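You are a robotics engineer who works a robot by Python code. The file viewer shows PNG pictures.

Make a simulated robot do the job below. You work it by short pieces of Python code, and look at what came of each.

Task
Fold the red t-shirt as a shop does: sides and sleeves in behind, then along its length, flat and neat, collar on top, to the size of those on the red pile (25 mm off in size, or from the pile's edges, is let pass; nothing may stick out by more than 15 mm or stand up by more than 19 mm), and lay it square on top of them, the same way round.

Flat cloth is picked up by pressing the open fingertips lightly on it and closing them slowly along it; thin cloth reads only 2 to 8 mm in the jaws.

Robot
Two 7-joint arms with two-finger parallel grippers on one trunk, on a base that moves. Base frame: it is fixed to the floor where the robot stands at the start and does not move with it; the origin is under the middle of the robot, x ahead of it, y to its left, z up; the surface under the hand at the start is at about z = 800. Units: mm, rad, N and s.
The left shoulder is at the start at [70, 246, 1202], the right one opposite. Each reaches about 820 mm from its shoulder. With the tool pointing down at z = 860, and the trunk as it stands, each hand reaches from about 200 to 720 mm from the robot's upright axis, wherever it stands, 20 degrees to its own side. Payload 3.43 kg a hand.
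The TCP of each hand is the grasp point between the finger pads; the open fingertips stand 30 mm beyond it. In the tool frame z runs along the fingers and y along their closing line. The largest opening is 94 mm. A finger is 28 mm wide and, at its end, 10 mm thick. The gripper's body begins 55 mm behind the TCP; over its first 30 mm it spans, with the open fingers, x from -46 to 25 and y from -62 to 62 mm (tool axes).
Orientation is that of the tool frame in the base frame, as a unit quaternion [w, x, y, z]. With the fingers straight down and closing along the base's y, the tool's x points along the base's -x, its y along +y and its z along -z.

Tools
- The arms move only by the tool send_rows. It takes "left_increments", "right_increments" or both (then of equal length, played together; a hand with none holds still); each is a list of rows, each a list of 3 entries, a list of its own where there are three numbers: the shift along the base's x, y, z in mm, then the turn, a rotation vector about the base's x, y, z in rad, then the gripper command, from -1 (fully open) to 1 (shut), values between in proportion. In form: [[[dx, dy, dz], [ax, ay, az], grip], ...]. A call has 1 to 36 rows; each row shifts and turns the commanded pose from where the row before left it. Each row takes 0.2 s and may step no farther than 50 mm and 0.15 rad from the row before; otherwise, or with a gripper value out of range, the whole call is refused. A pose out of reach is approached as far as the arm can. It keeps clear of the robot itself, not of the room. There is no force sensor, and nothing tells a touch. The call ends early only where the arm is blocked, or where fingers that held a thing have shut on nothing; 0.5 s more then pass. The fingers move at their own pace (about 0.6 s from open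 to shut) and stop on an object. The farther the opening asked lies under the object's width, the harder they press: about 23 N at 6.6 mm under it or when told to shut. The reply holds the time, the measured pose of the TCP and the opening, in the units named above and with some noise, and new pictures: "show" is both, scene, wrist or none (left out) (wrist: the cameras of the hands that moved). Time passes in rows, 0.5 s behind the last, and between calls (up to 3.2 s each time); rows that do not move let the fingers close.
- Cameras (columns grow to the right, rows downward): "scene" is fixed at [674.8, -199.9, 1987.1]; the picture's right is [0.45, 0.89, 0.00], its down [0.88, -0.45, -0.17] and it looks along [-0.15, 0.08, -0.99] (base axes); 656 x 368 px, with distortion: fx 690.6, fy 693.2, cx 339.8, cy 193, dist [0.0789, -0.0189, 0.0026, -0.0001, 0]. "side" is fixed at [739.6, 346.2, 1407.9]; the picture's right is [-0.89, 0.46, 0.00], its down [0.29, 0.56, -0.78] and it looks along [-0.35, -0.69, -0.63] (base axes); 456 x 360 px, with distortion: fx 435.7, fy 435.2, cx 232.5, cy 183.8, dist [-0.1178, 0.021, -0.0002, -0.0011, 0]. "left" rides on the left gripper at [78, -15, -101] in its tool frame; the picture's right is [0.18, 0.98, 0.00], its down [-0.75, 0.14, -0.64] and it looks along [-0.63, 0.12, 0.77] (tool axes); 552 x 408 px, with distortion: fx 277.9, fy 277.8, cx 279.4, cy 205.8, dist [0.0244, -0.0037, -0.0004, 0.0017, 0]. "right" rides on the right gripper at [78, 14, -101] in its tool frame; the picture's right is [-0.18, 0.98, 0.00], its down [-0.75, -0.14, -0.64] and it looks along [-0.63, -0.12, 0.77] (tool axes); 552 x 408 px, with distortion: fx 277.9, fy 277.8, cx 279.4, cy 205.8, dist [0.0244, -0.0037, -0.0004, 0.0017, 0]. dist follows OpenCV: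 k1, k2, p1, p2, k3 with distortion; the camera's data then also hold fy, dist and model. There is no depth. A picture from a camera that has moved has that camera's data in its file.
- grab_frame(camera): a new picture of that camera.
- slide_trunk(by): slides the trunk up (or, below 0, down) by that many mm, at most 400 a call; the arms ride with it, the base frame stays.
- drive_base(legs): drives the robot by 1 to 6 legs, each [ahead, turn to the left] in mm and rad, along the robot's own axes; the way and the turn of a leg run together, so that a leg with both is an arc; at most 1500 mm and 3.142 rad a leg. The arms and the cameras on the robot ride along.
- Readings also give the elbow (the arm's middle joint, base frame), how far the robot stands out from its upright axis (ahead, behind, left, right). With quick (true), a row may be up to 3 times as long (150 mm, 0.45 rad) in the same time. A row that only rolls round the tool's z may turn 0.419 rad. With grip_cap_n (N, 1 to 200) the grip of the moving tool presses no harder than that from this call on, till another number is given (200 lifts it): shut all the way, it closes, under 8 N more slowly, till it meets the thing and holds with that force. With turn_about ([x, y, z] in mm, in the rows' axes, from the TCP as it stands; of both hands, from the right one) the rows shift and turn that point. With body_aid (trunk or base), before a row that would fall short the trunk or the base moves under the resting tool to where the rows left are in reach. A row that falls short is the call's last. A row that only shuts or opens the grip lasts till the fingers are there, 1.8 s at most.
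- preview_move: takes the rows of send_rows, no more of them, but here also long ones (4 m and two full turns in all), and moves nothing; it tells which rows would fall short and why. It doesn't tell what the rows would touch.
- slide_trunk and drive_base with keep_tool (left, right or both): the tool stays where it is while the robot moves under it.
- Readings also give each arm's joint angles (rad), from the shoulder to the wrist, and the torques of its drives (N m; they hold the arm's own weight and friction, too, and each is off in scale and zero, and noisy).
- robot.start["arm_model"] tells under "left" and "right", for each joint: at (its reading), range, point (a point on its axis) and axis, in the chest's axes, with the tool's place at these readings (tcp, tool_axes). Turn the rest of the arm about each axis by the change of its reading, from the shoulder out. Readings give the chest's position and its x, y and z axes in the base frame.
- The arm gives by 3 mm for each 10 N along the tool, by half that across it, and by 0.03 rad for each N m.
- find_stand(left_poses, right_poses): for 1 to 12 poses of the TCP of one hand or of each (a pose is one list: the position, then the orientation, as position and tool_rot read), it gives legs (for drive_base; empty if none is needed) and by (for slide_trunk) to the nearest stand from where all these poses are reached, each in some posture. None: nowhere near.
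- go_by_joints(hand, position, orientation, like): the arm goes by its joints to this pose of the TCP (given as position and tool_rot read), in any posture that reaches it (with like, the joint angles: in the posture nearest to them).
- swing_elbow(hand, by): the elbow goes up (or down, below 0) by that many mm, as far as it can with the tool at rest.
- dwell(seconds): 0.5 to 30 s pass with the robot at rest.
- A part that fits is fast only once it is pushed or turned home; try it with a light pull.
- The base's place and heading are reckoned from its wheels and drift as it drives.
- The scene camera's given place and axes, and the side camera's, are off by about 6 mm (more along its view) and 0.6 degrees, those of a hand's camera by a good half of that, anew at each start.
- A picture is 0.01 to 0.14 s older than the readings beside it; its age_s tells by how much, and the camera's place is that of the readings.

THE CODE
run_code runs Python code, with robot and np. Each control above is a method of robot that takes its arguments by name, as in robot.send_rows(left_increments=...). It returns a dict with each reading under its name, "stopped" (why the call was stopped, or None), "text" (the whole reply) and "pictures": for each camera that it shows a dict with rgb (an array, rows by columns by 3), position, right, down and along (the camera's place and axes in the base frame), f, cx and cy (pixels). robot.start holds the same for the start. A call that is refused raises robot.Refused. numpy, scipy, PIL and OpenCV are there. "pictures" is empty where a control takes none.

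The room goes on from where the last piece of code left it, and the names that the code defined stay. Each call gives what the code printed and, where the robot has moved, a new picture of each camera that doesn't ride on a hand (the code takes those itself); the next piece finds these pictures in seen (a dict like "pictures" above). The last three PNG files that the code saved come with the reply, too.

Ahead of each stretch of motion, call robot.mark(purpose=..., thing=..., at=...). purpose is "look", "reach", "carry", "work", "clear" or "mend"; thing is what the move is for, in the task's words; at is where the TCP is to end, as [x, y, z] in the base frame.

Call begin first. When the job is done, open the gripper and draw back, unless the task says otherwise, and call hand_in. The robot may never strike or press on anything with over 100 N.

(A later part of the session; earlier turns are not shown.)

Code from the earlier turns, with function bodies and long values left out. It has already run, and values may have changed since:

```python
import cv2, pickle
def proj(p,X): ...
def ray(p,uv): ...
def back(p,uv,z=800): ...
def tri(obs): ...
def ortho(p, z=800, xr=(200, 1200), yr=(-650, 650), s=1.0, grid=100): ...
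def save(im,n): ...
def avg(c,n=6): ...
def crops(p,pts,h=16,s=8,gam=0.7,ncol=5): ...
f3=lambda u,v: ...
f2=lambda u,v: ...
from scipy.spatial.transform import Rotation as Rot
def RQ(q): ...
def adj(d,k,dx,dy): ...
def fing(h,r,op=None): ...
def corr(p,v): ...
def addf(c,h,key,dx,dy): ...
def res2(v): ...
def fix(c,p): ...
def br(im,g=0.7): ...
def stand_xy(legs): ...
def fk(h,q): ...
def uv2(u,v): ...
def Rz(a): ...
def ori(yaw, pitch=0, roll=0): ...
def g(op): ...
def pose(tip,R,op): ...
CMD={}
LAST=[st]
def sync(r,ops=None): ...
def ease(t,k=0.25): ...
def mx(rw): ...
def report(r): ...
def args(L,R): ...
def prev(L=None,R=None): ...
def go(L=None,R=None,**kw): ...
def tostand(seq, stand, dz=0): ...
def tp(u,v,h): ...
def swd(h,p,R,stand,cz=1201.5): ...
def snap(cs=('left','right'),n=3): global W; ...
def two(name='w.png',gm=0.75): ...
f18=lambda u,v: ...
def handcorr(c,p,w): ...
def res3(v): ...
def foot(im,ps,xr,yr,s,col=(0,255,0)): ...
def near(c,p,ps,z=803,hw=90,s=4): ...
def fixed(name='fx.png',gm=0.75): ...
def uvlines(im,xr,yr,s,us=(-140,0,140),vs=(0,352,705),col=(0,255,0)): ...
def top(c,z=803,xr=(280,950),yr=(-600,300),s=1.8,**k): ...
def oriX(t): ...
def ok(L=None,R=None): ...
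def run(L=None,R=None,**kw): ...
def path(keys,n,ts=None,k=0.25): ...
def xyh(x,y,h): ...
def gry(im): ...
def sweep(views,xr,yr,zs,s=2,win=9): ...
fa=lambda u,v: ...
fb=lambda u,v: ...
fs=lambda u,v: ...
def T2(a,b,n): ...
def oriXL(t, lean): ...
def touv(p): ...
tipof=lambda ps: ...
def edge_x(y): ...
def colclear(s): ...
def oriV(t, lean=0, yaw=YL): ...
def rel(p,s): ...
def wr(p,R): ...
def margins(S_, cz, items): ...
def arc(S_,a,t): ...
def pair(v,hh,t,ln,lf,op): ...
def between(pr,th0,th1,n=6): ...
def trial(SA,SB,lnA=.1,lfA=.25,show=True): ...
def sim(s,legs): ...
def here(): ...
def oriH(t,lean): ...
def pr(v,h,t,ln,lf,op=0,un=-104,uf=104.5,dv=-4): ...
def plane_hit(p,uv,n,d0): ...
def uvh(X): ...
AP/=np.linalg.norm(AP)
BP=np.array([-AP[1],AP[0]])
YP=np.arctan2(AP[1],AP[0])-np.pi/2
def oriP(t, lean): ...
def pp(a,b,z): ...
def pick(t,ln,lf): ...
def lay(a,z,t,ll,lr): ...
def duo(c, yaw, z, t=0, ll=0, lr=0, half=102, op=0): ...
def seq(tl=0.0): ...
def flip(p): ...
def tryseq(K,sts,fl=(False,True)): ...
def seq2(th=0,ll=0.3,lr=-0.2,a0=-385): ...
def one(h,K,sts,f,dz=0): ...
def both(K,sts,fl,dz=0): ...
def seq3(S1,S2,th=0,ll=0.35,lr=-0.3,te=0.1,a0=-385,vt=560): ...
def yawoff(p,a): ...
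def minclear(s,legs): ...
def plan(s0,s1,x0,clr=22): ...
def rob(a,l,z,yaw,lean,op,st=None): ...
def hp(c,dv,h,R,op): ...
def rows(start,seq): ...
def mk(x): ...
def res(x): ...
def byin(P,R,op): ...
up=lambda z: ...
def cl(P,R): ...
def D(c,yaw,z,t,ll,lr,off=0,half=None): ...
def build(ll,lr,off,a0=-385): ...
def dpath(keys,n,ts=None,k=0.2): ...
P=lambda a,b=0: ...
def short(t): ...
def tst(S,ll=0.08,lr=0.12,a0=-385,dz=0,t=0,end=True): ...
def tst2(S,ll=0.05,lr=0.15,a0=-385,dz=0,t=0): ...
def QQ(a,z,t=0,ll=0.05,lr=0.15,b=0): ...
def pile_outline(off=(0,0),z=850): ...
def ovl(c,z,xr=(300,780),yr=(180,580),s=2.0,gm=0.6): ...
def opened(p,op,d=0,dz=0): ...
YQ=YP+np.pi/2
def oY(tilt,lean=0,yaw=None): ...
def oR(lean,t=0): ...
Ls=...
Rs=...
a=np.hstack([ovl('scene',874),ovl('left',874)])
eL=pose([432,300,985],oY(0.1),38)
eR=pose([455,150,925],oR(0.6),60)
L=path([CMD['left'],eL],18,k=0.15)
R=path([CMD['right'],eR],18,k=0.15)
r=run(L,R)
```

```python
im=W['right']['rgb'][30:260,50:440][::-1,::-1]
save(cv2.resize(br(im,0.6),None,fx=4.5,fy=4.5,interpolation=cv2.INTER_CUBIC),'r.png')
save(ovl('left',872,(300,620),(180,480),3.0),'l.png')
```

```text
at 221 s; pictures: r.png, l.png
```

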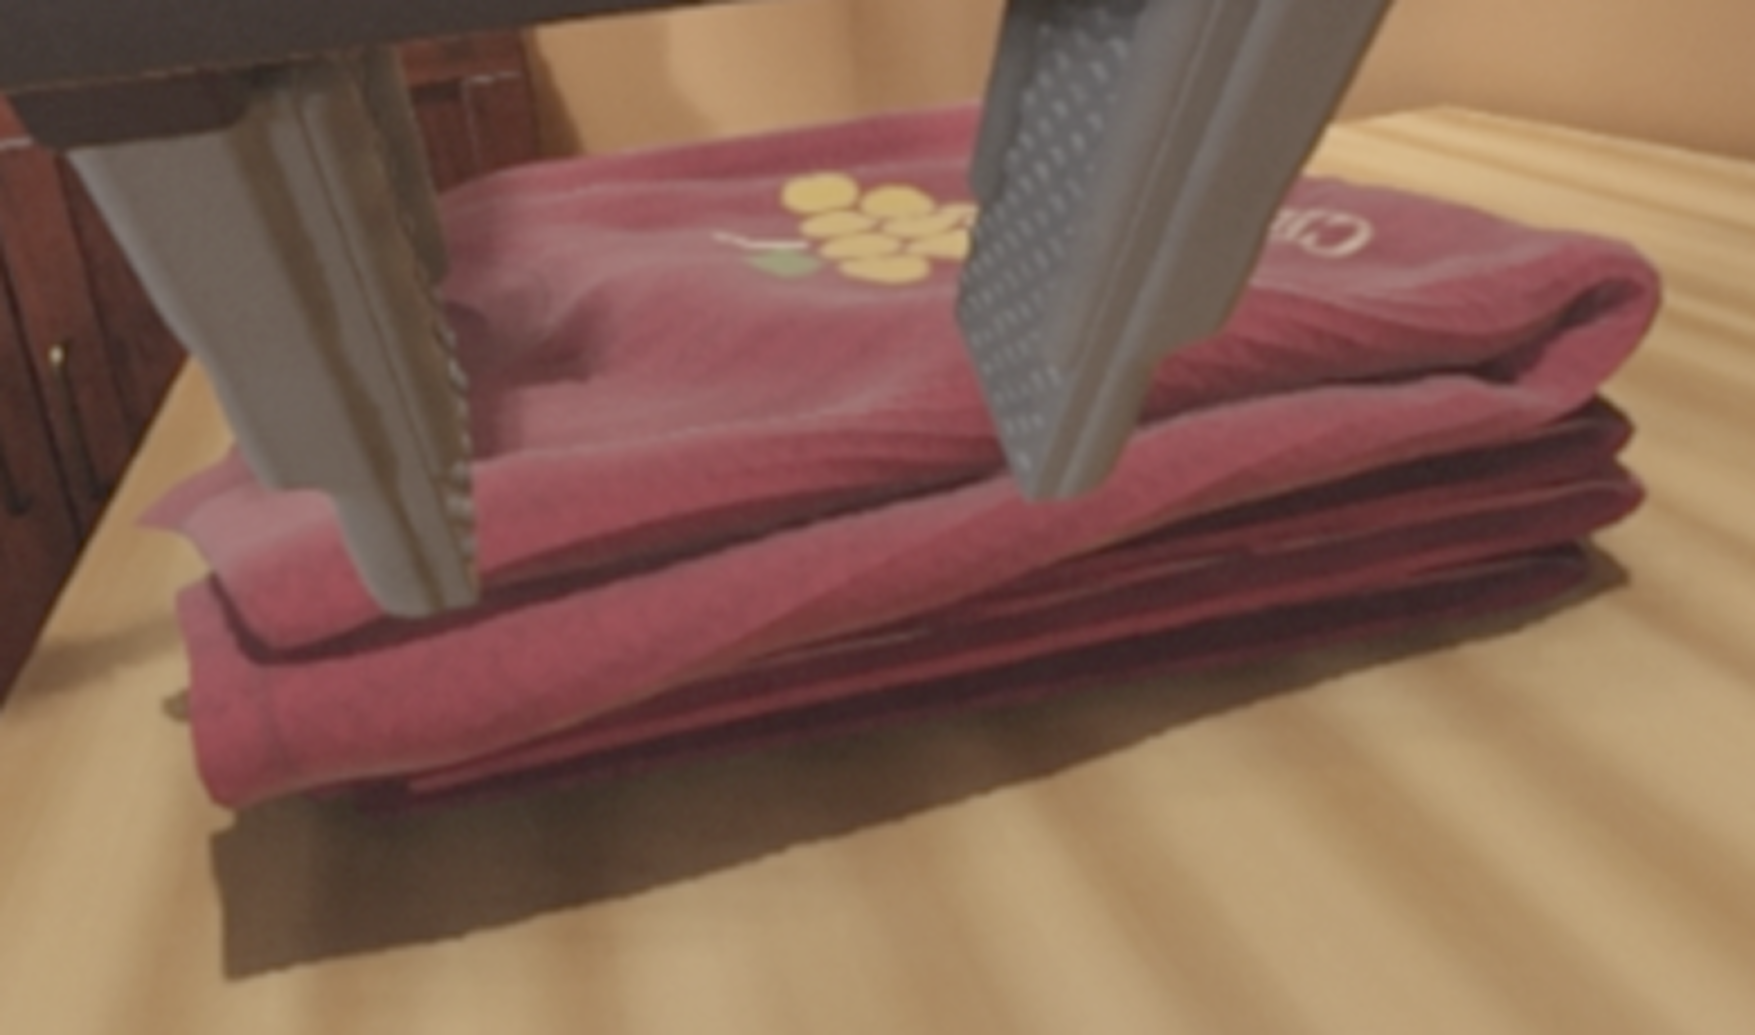

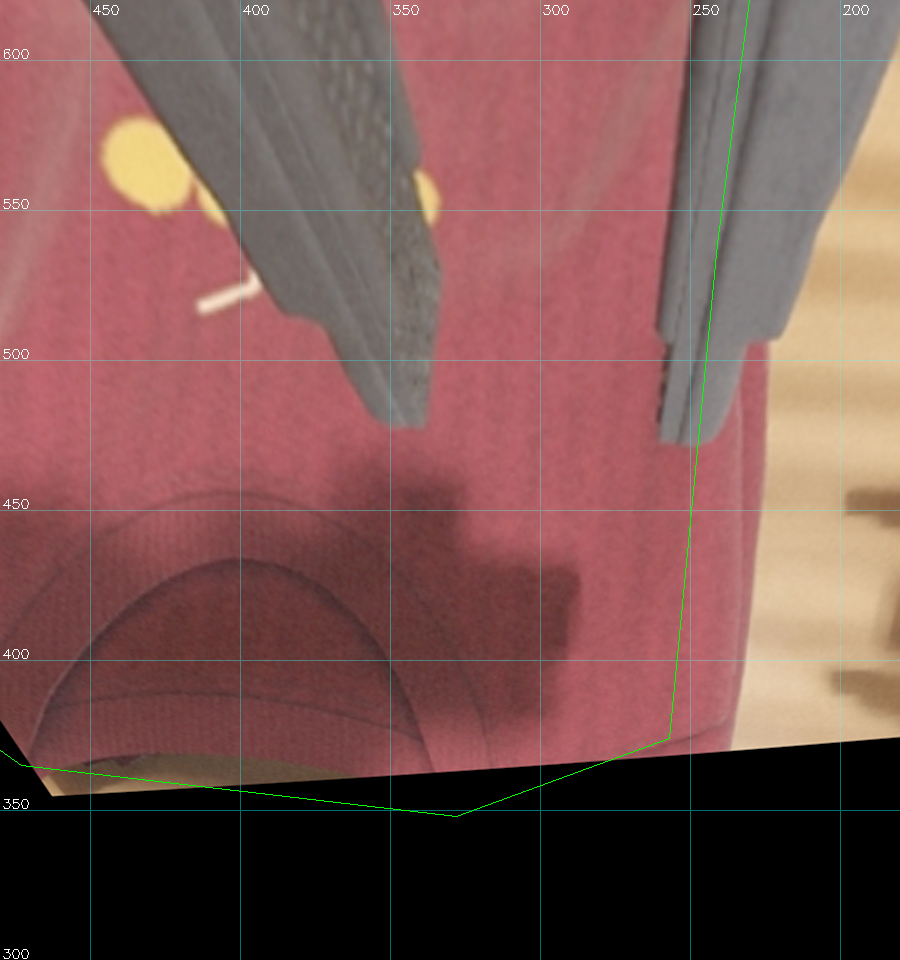

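```python
robot.mark(purpose='mend',thing='red t-shirt',at=[425,273,902])
Rl=oY(-0.08)
kL=[CMD['left'],pose([426,274,915],Rl,38),pose([425,272,873],Rl,38)]
L=path(kL,8,[0,0.6,1])
r=run(L,None)
snap(('left','right'),3); two('w.png')
im=W['right']['rgb'][30:260,50:440][::-1,::-1]
save(cv2.resize(br(im,0.6),None,fx=4.5,fy=4.5,interpolation=cv2.INTER_CUBIC),'r.png')
```

```text
t 223.1 stopped None base [88.9, 360.3, -0.106] chest [87.0, 361.9, 1198.9]
left [422.9, 269.8, 903.2] err [-1.8  0.2  0.3] roterr [-0.004  0.003 -0.003] open 39.6 q [1.724, 0.058, 1.152, 1.82, -1.089, -1.438, 2.119] tau [12.12, 1.83, 7.99, -0.72, 0.08, -0.01, 0.03] elb [470.0, 557.0, 1232.0]
right [452.0, 133.0, 950.5] err [-1.1 -0.2  0.7] roterr [ 0.001  0.002 -0.   ] open 60.1 q [2.189, 1.241, 0.606, 2.215, -0.866, -0.873, -0.771] tau [9.23, -4.42, 6.72, 0.62, 0.37, 0.34, 0.06] elb [203.0, -169.0, 1243.0]
at 224 s; pictures: scene, side, w.png, r.png
```

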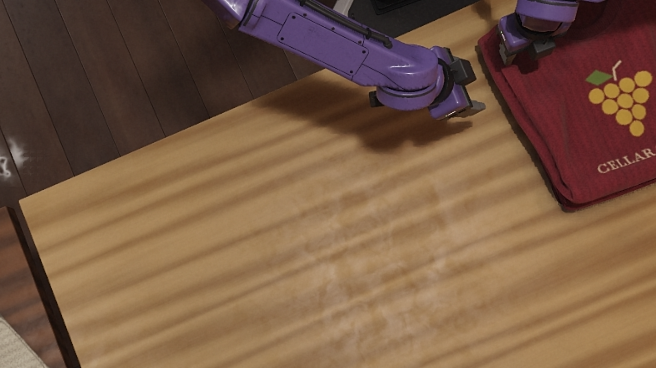

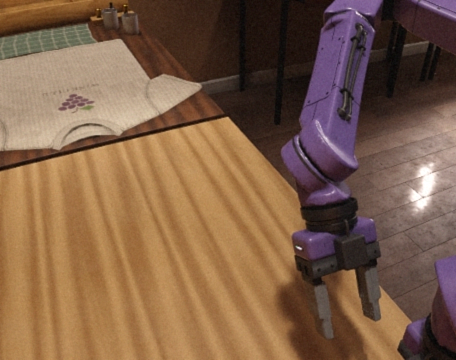

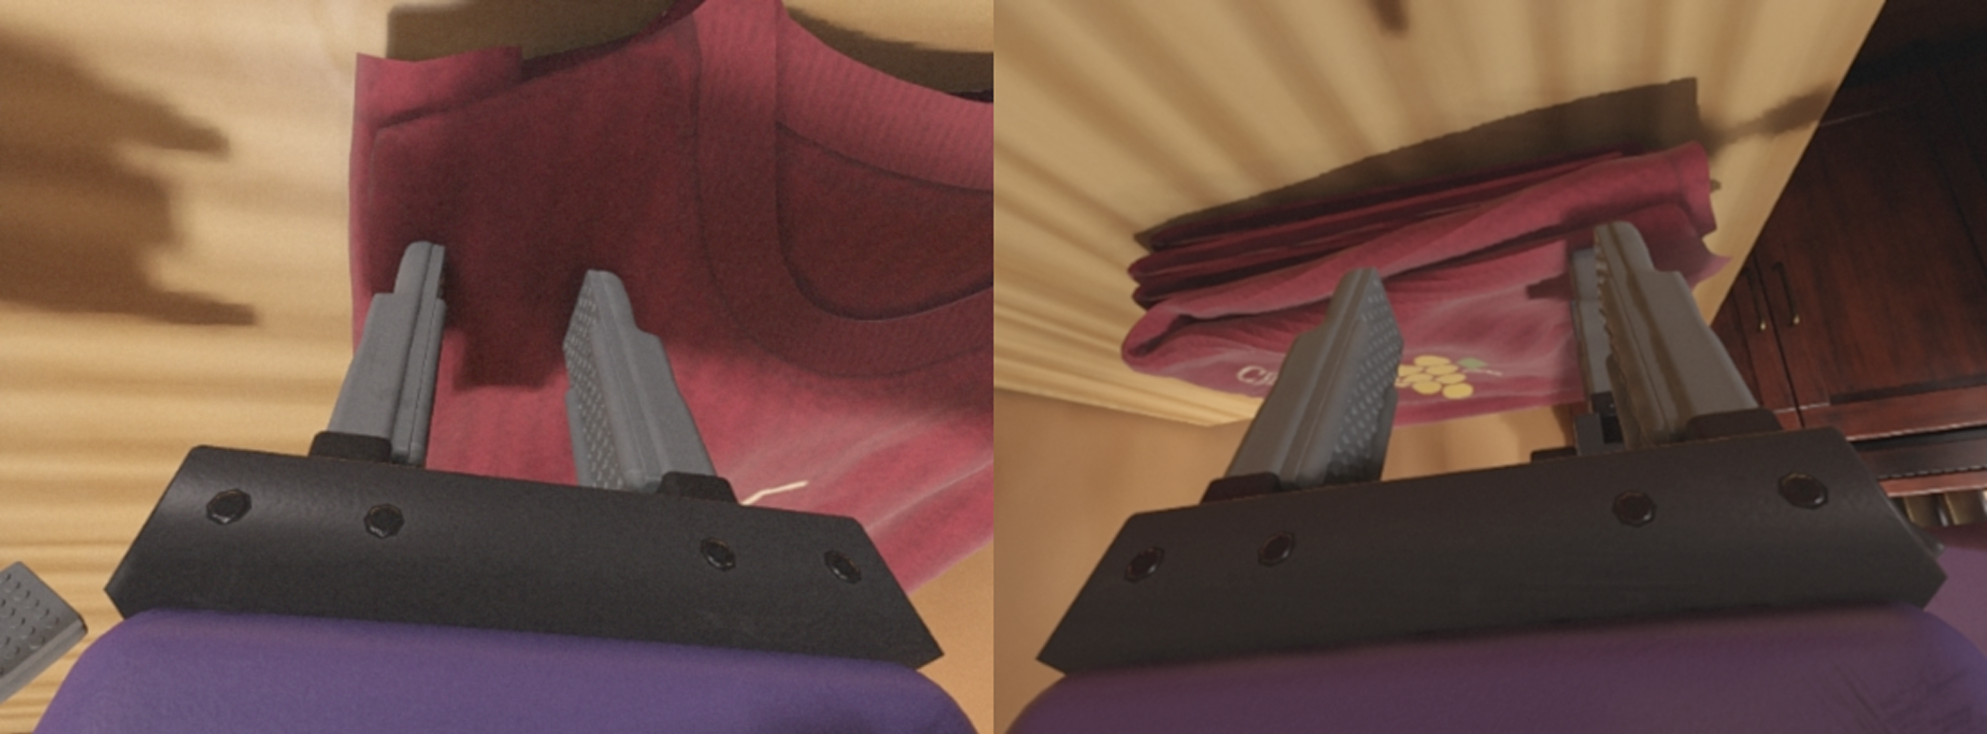

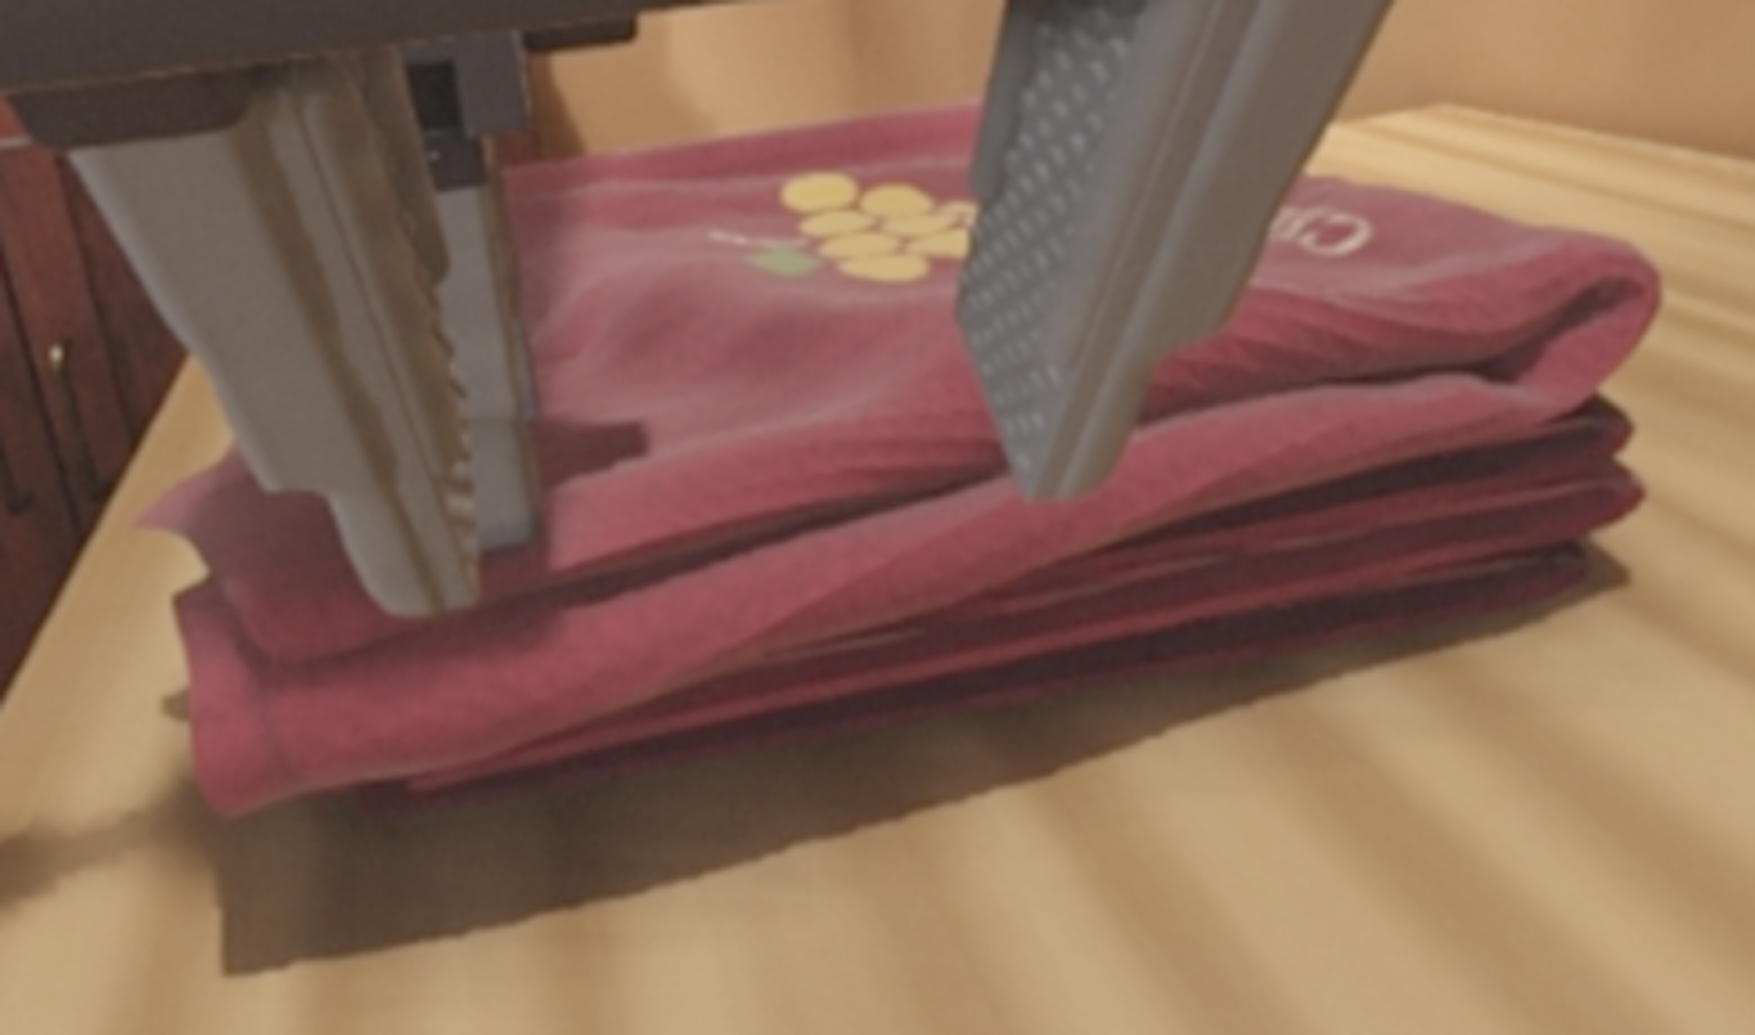

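```python
Rl=oY(-0.04)
L=path([CMD['left'],pose([425,273,867.5],Rl,38)],2,k=0)
r=run(L,None)
snap(('left','right'),3); two('w.png')
im=W['right']['rgb'][30:260,50:440][::-1,::-1]
save(cv2.resize(br(im,0.6),None,fx=4.5,fy=4.5,interpolation=cv2.INTER_CUBIC),'r.png')
```

```text
t 224.7 stopped None base [88.9, 360.3, -0.106] chest [87.0, 361.7, 1198.9]
left [423.3, 271.6, 898.4] err [-1.6 -0.2  0.9] roterr [ 0.     0.002 -0.003] open 36.6 q [1.71, 0.089, 1.147, 1.843, -1.136, -1.393, 2.105] tau [12.69, 1.25, 7.69, -0.48, 0.13, -0.11, 0.09] elb [471.0, 566.0, 1228.0]
right [451.9, 132.9, 950.5] err [-1.2 -0.3  0.7] roterr [ 0.001  0.002 -0.   ] open 60.1 q [2.189, 1.241, 0.606, 2.215, -0.866, -0.873, -0.771] tau [9.27, -4.47, 7.01, 0.64, 0.42, 0.33, 0.04] elb [203.0, -169.0, 1243.0]
at 225 s; pictures: scene, side, w.png, r.png
```

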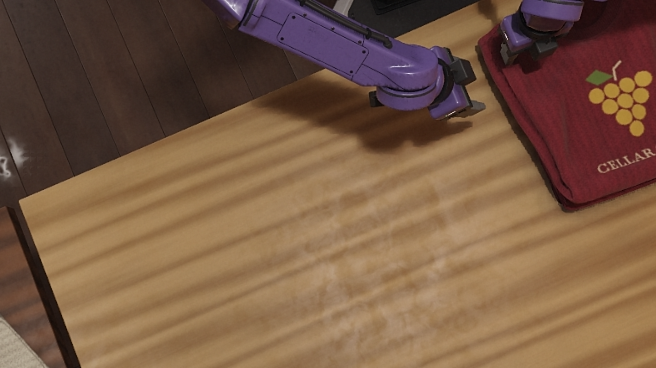

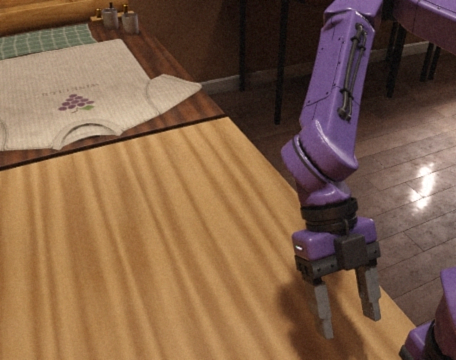

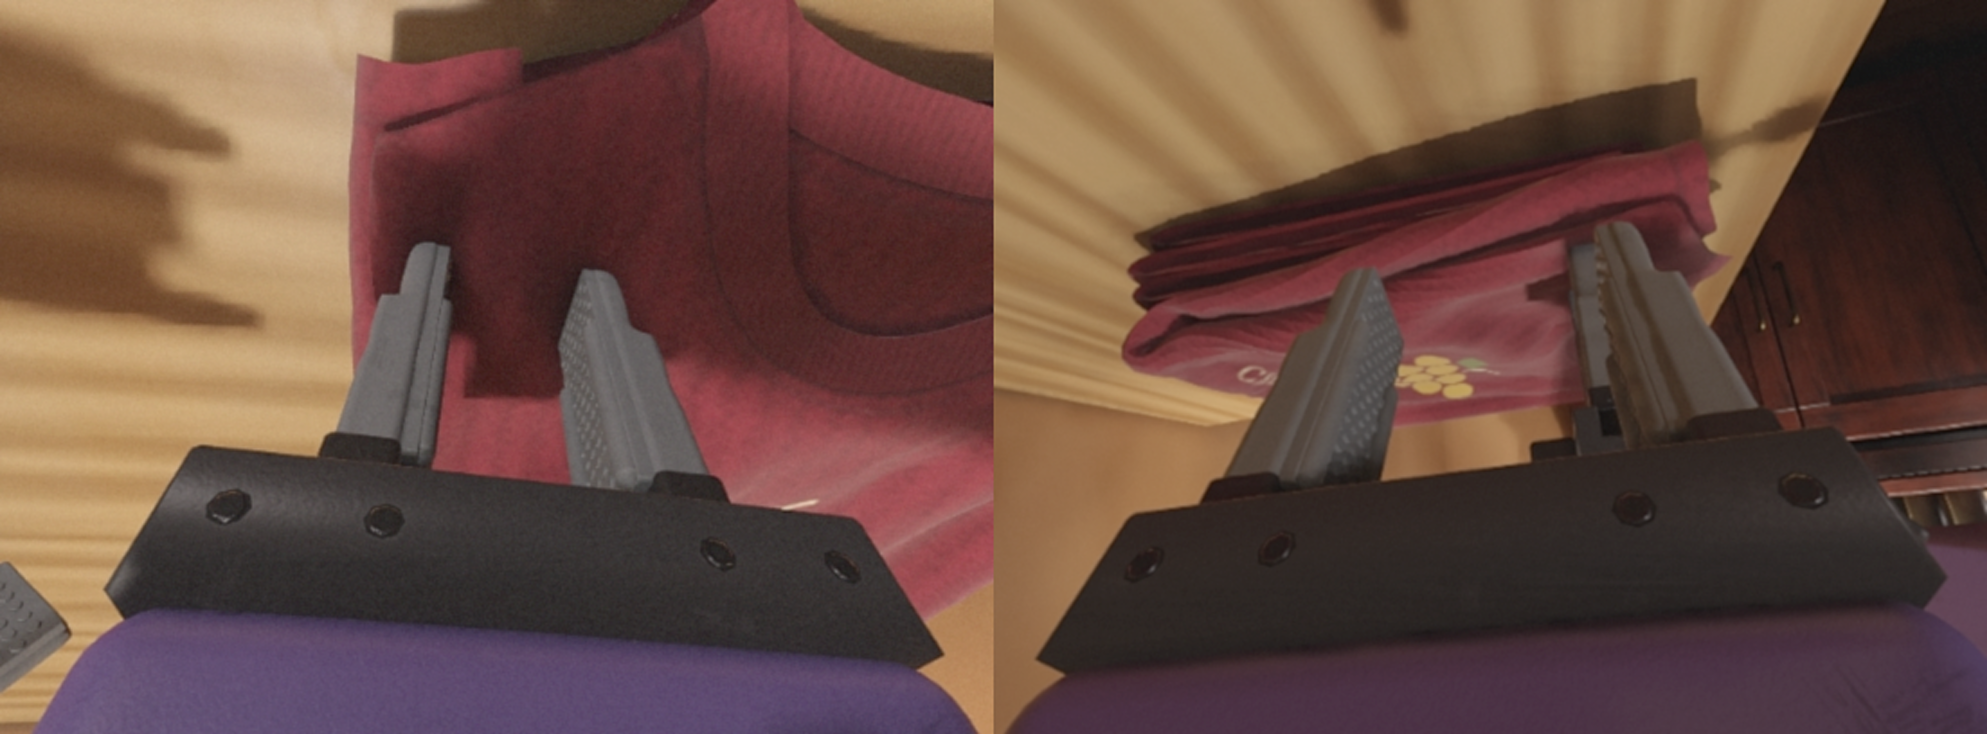

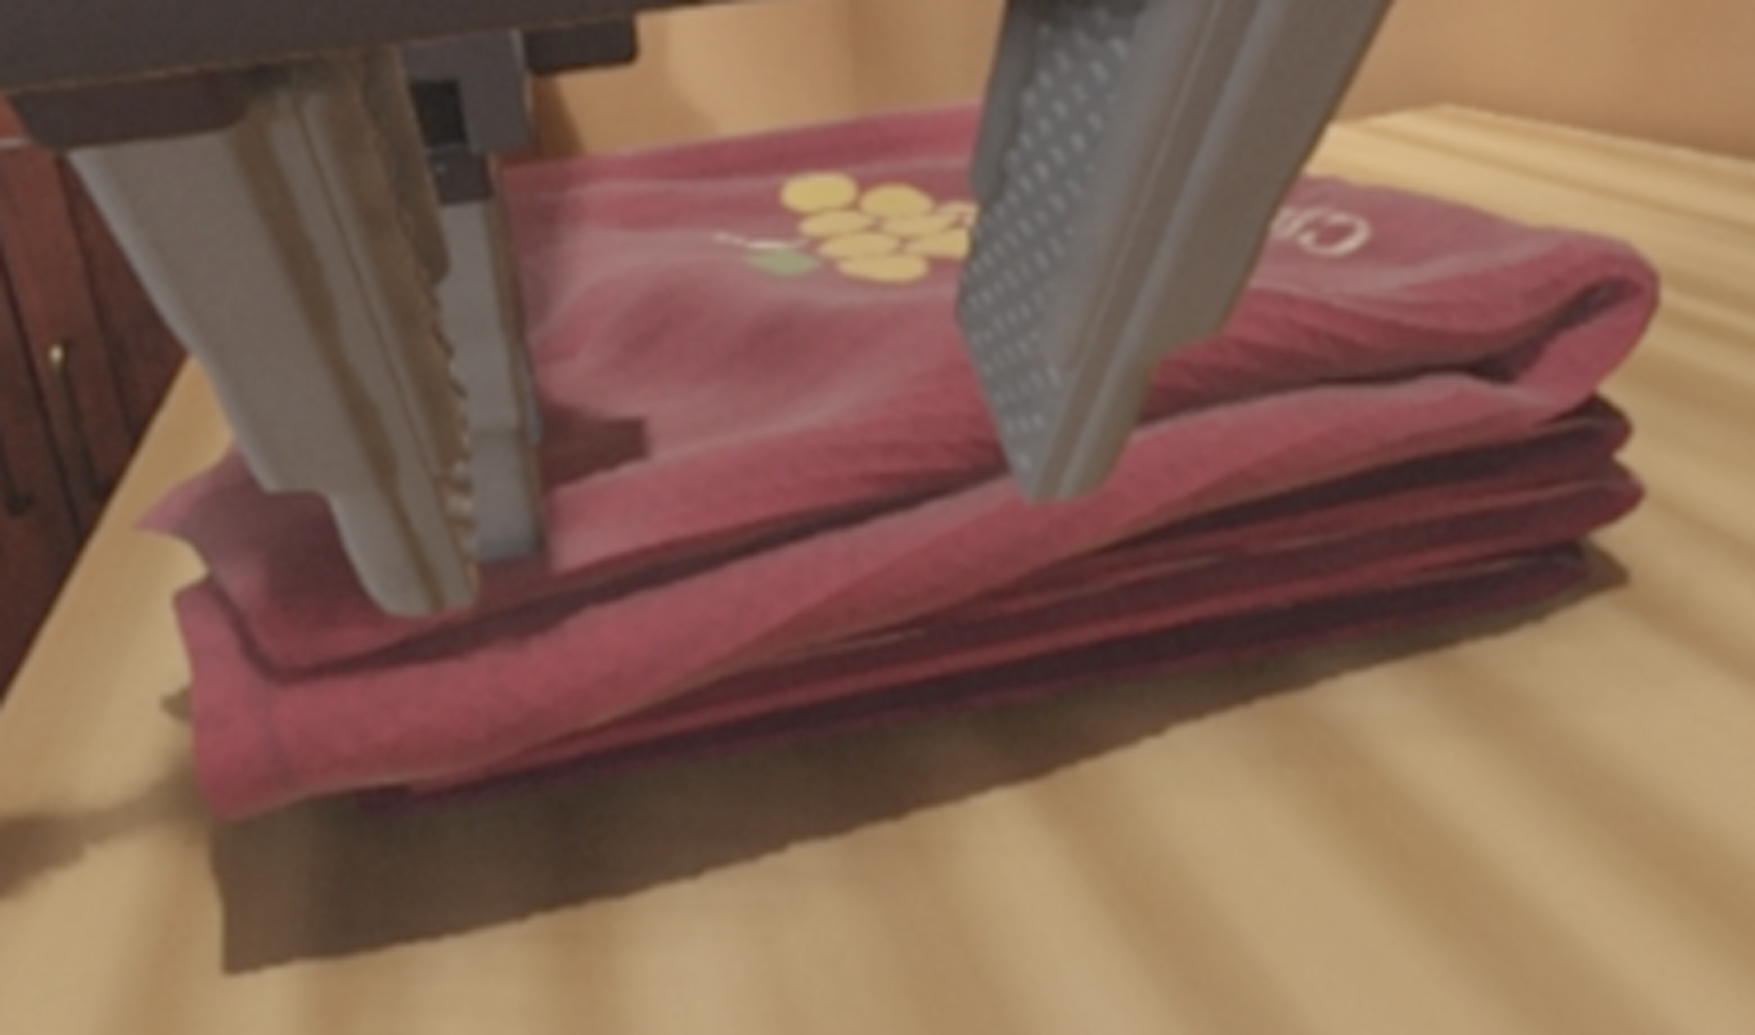

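```python
Pin=tipof(CMD['left'])+19*Rl.apply([0,1,0]); Pin[2]=866.5
print(Pin)
R0_=oY(0.0)
L=[byin(Pin,oY(-0.02),38)]+[byin(Pin+up(dz),R0_,op) for op,dz in((32,0),(26,0),(20,0.3),(14,0.6),(8,1),(0,1.5),(0,1.5))]
r=run(L,None)
snap(('left','right'),3); two('w.png')
im=W['right']['rgb'][30:260,50:440][::-1,::-1]
save(cv2.resize(br(im,0.6),None,fx=4.5,fy=4.5,interpolation=cv2.INTER_CUBIC),'r.png')
```

```text
[427.14441967 291.86330226 866.5       ]
t 226.6 stopped None base [88.9, 360.3, -0.106] chest [87.0, 361.9, 1199.6]
left [425.7, 291.4, 899.2] err [-1.4 -0.5  1.2] roterr [-0.    -0.002 -0.003] open 0.0 q [1.705, 0.187, 1.145, 1.927, -1.203, -1.358, 2.094] tau [12.67, 1.86, 7.9, 0.0, 0.15, -0.04, 0.02] elb [473.0, 594.0, 1226.0]
right [452.0, 133.0, 950.5] err [-1.1 -0.2  0.7] roterr [ 0.001  0.002 -0.   ] open 60.1 q [2.187, 1.241, 0.606, 2.213, -0.867, -0.869, -0.771] tau [8.9, -4.71, 6.84, 0.5, 0.37, 0.29, 0.06] elb [203.0, -169.0, 1243.0]
at 227 s; pictures: scene, side, w.png, r.png
```

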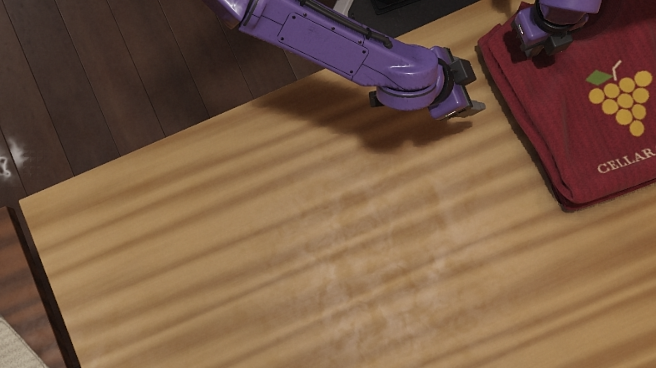

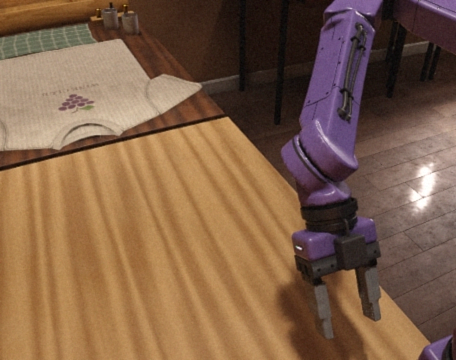

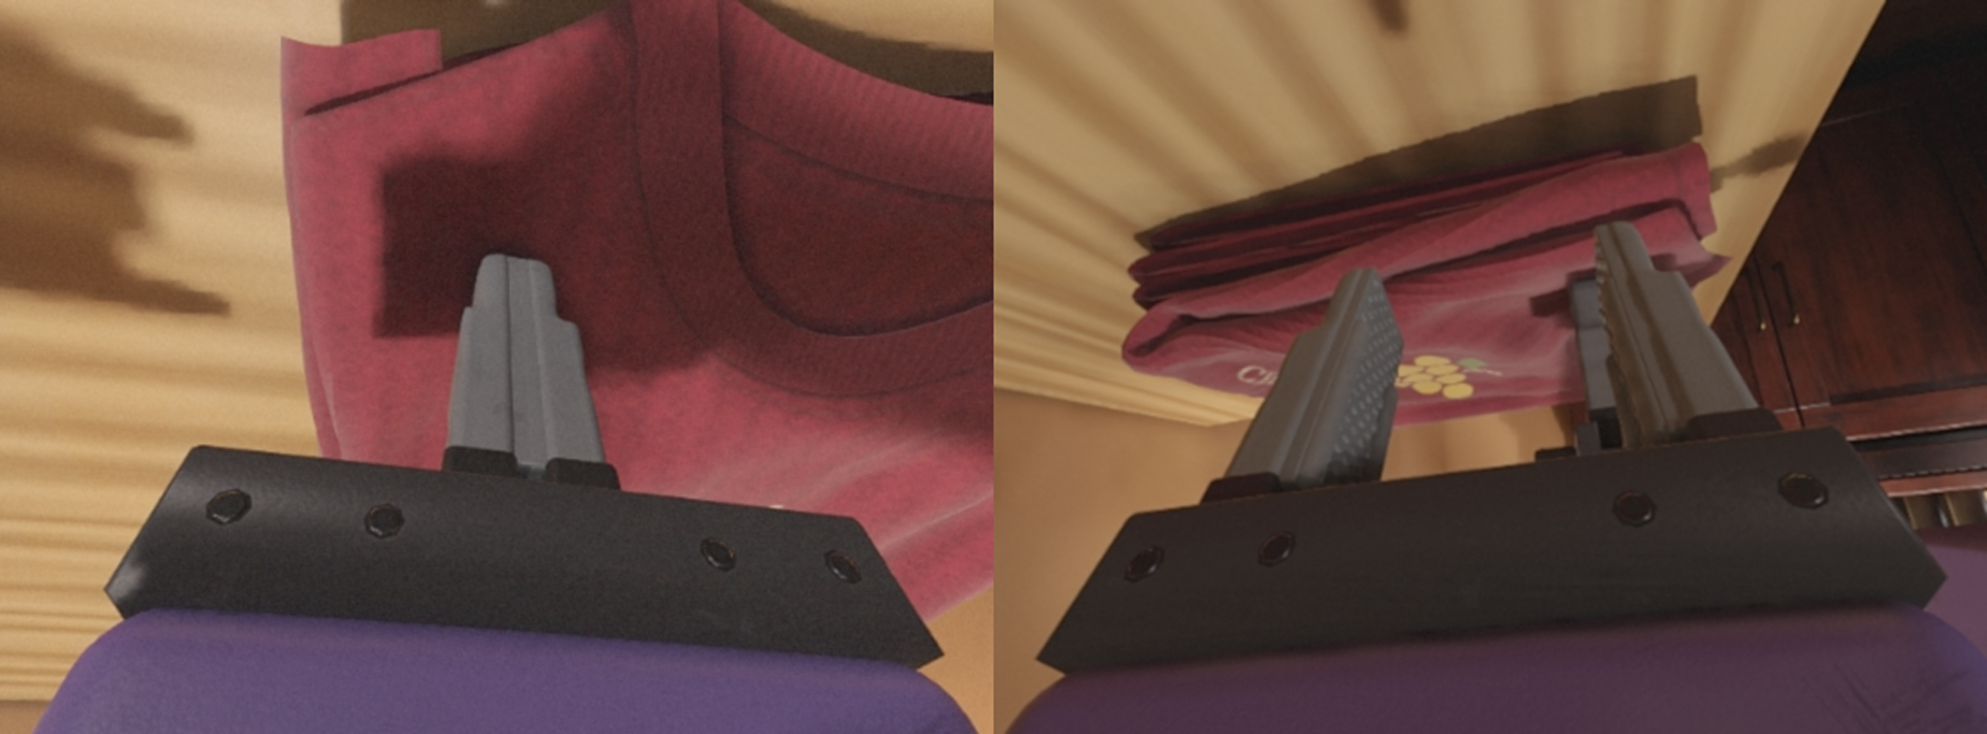

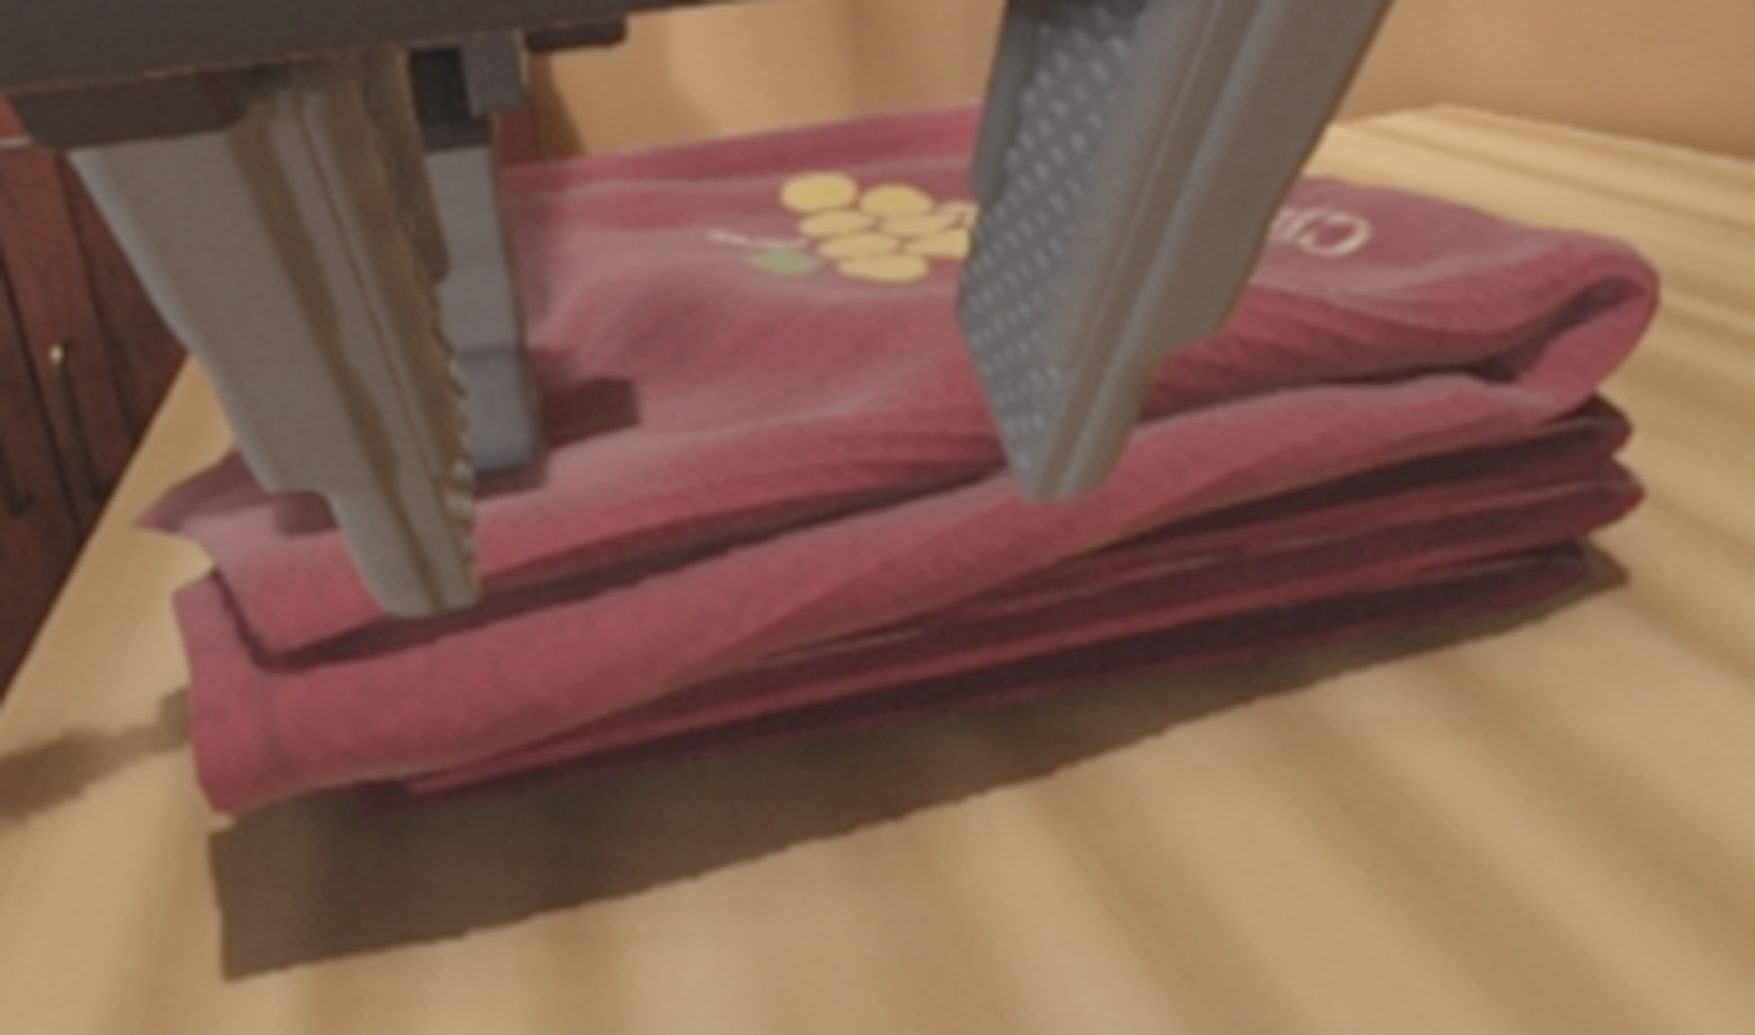

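```python
robot.mark(purpose='mend',thing='red t-shirt',at=[426,280,892])
Rl=oY(0.0)
Pin=np.array([428,299,0.])
L=[byin(Pin+up(873),Rl,18),byin(Pin+up(874),Rl,38),byin(Pin+up(871),Rl,38),byin(Pin+up(865),Rl,38),byin(Pin+up(861.5),Rl,38)]
r=run(L,None)
snap(('left','right'),3); two('w.png')
def rv(name='r.png'):
    im=W['right']['rgb'][30:260,50:440][::-1,::-1]
    save(cv2.resize(br(im,0.6),None,fx=4.5,fy=4.5,interpolation=cv2.INTER_CUBIC),name)
rv()
```

```text
t 228.1 stopped None base [88.9, 360.3, -0.106] chest [86.9, 361.6, 1199.6]
left [424.3, 279.8, 892.9] err [-1.6 -0.3  1.4] roterr [-0.    -0.002 -0.003] open 38.0 q [1.698, 0.14, 1.136, 1.887, -1.201, -1.34, 2.093] tau [11.77, 1.18, 7.48, -0.52, -0.03, 0.09, 0.04] elb [473.0, 581.0, 1224.0]
right [451.9, 132.8, 950.5] err [-1.2 -0.4  0.7] roterr [ 0.001  0.002 -0.   ] open 60.1 q [2.187, 1.241, 0.606, 2.215, -0.867, -0.869, -0.771] tau [9.04, -4.23, 6.79, 0.71, 0.42, 0.31, 0.03] elb [203.0, -169.0, 1243.0]
at 228 s; pictures: scene, side, w.png, r.png
```

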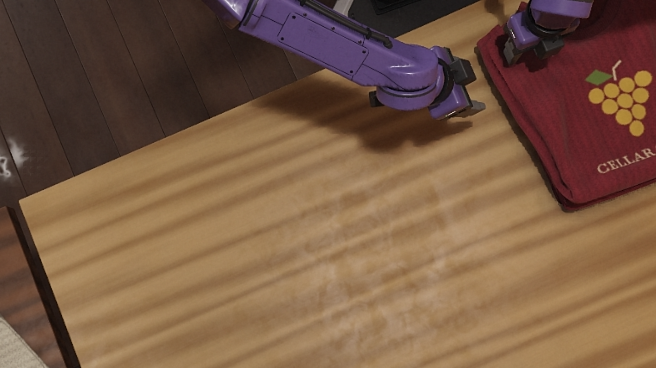

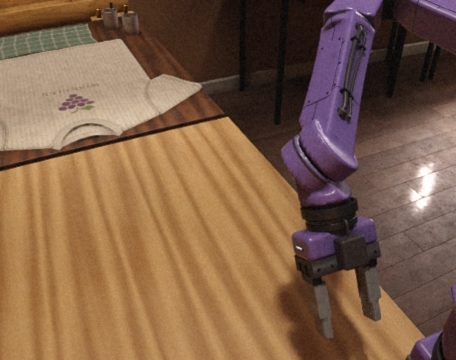

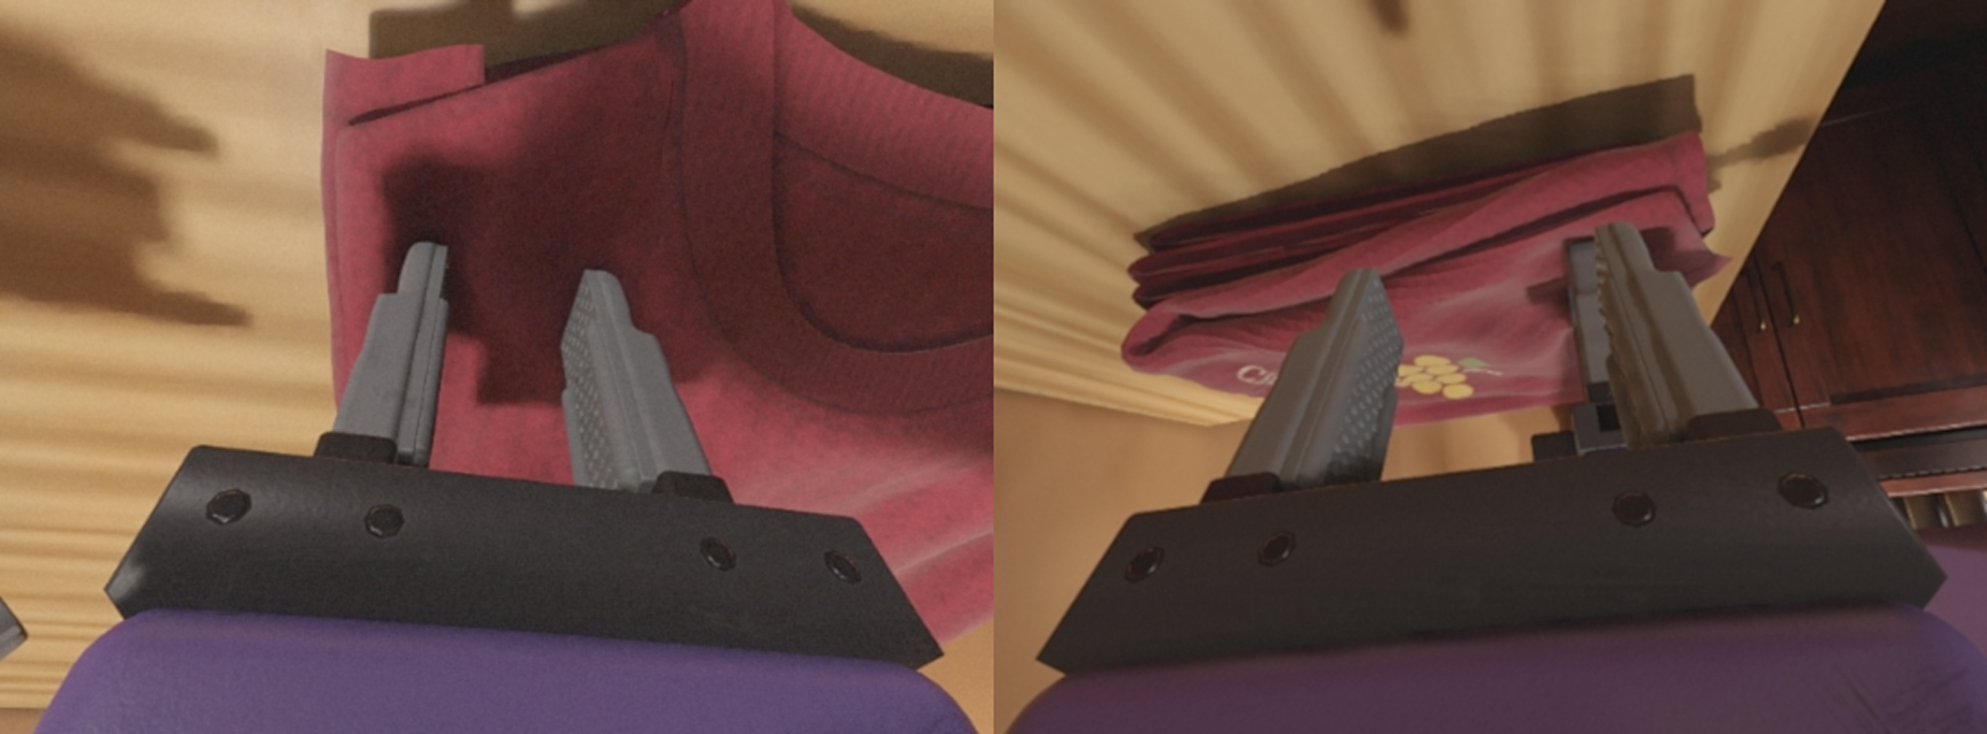

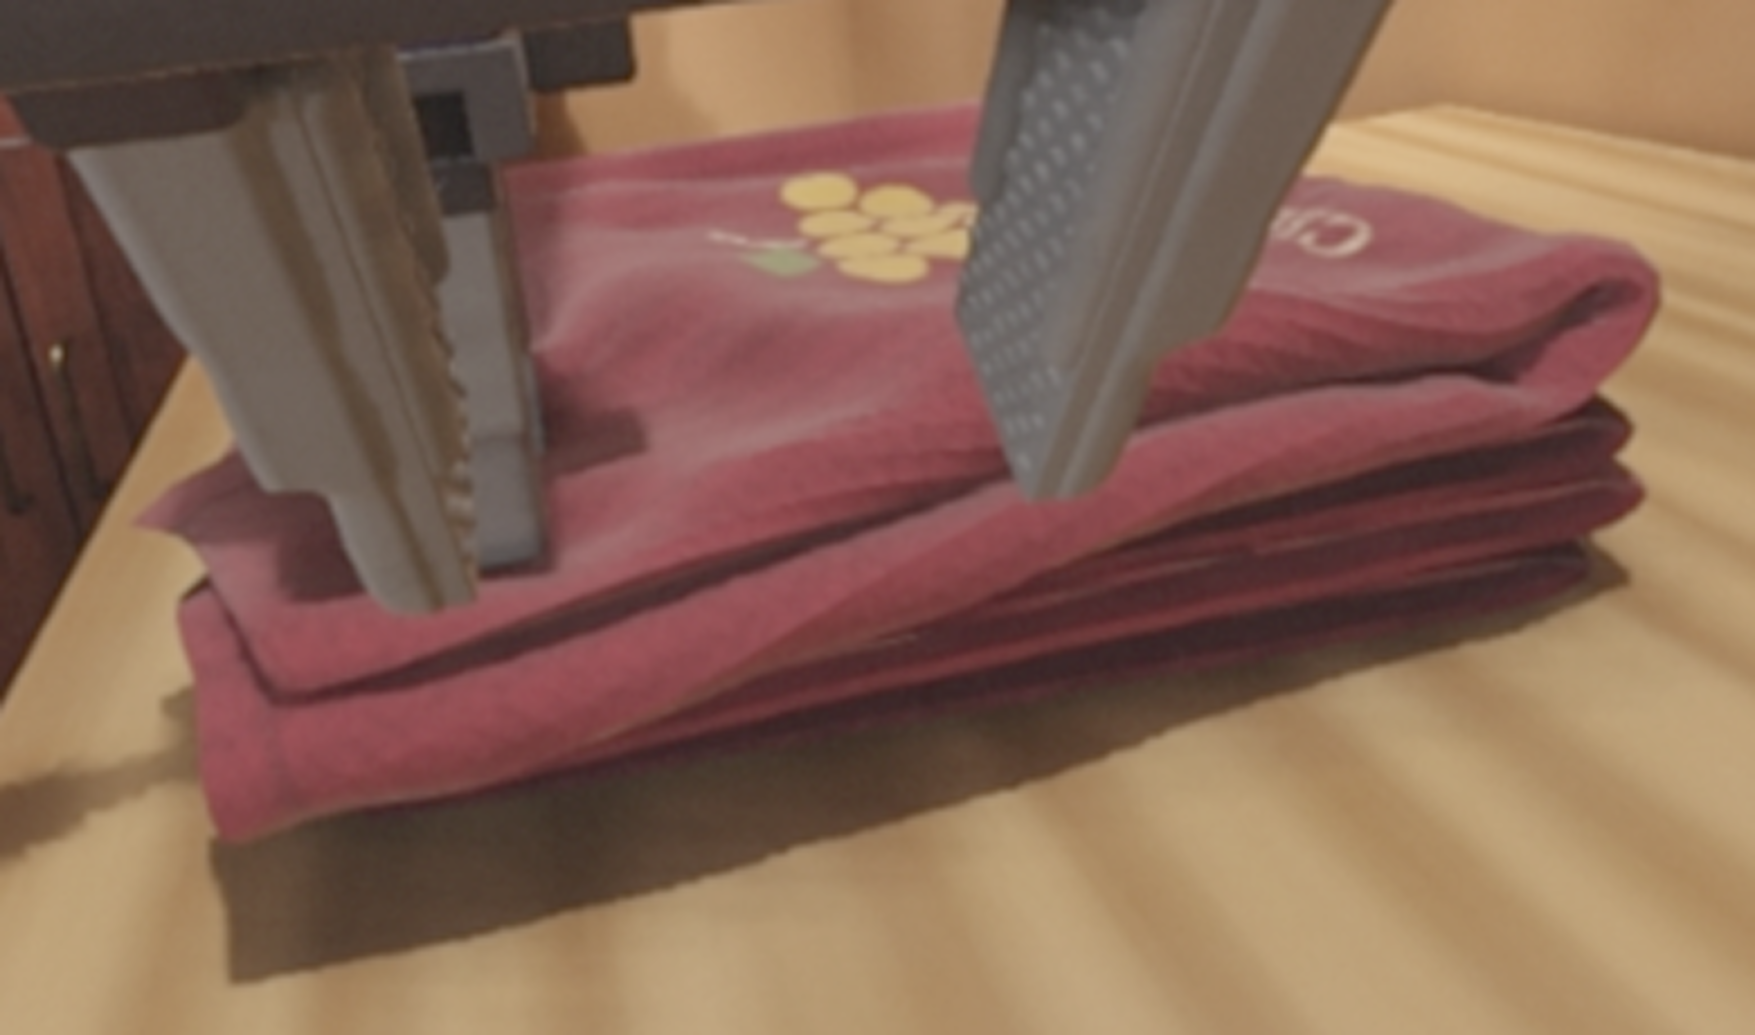

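```python
L=[byin(Pin+up(858.5),Rl,38)]
r=run(L,None)
snap(('left','right'),3); two('w.png')
rv()
```

```text
t 228.8 stopped None base [88.9, 360.3, -0.106] chest [86.9, 361.8, 1199.6]
left [424.3, 279.9, 890.0] err [-1.6 -0.2  1.5] roterr [-0.    -0.002 -0.003] open 38.0 q [1.693, 0.138, 1.131, 1.883, -1.208, -1.335, 2.093] tau [11.62, 1.02, 7.43, -0.58, -0.02, 0.09, 0.04] elb [473.0, 580.0, 1222.0]
right [451.9, 133.0, 950.5] err [-1.2 -0.2  0.7] roterr [ 0.001  0.002 -0.   ] open 60.1 q [2.187, 1.241, 0.606, 2.215, -0.867, -0.869, -0.771] tau [9.26, -4.26, 6.91, 0.69, 0.34, 0.3, 0.05] elb [203.0, -169.0, 1243.0]
at 229 s; pictures: scene, side, w.png, r.png
```

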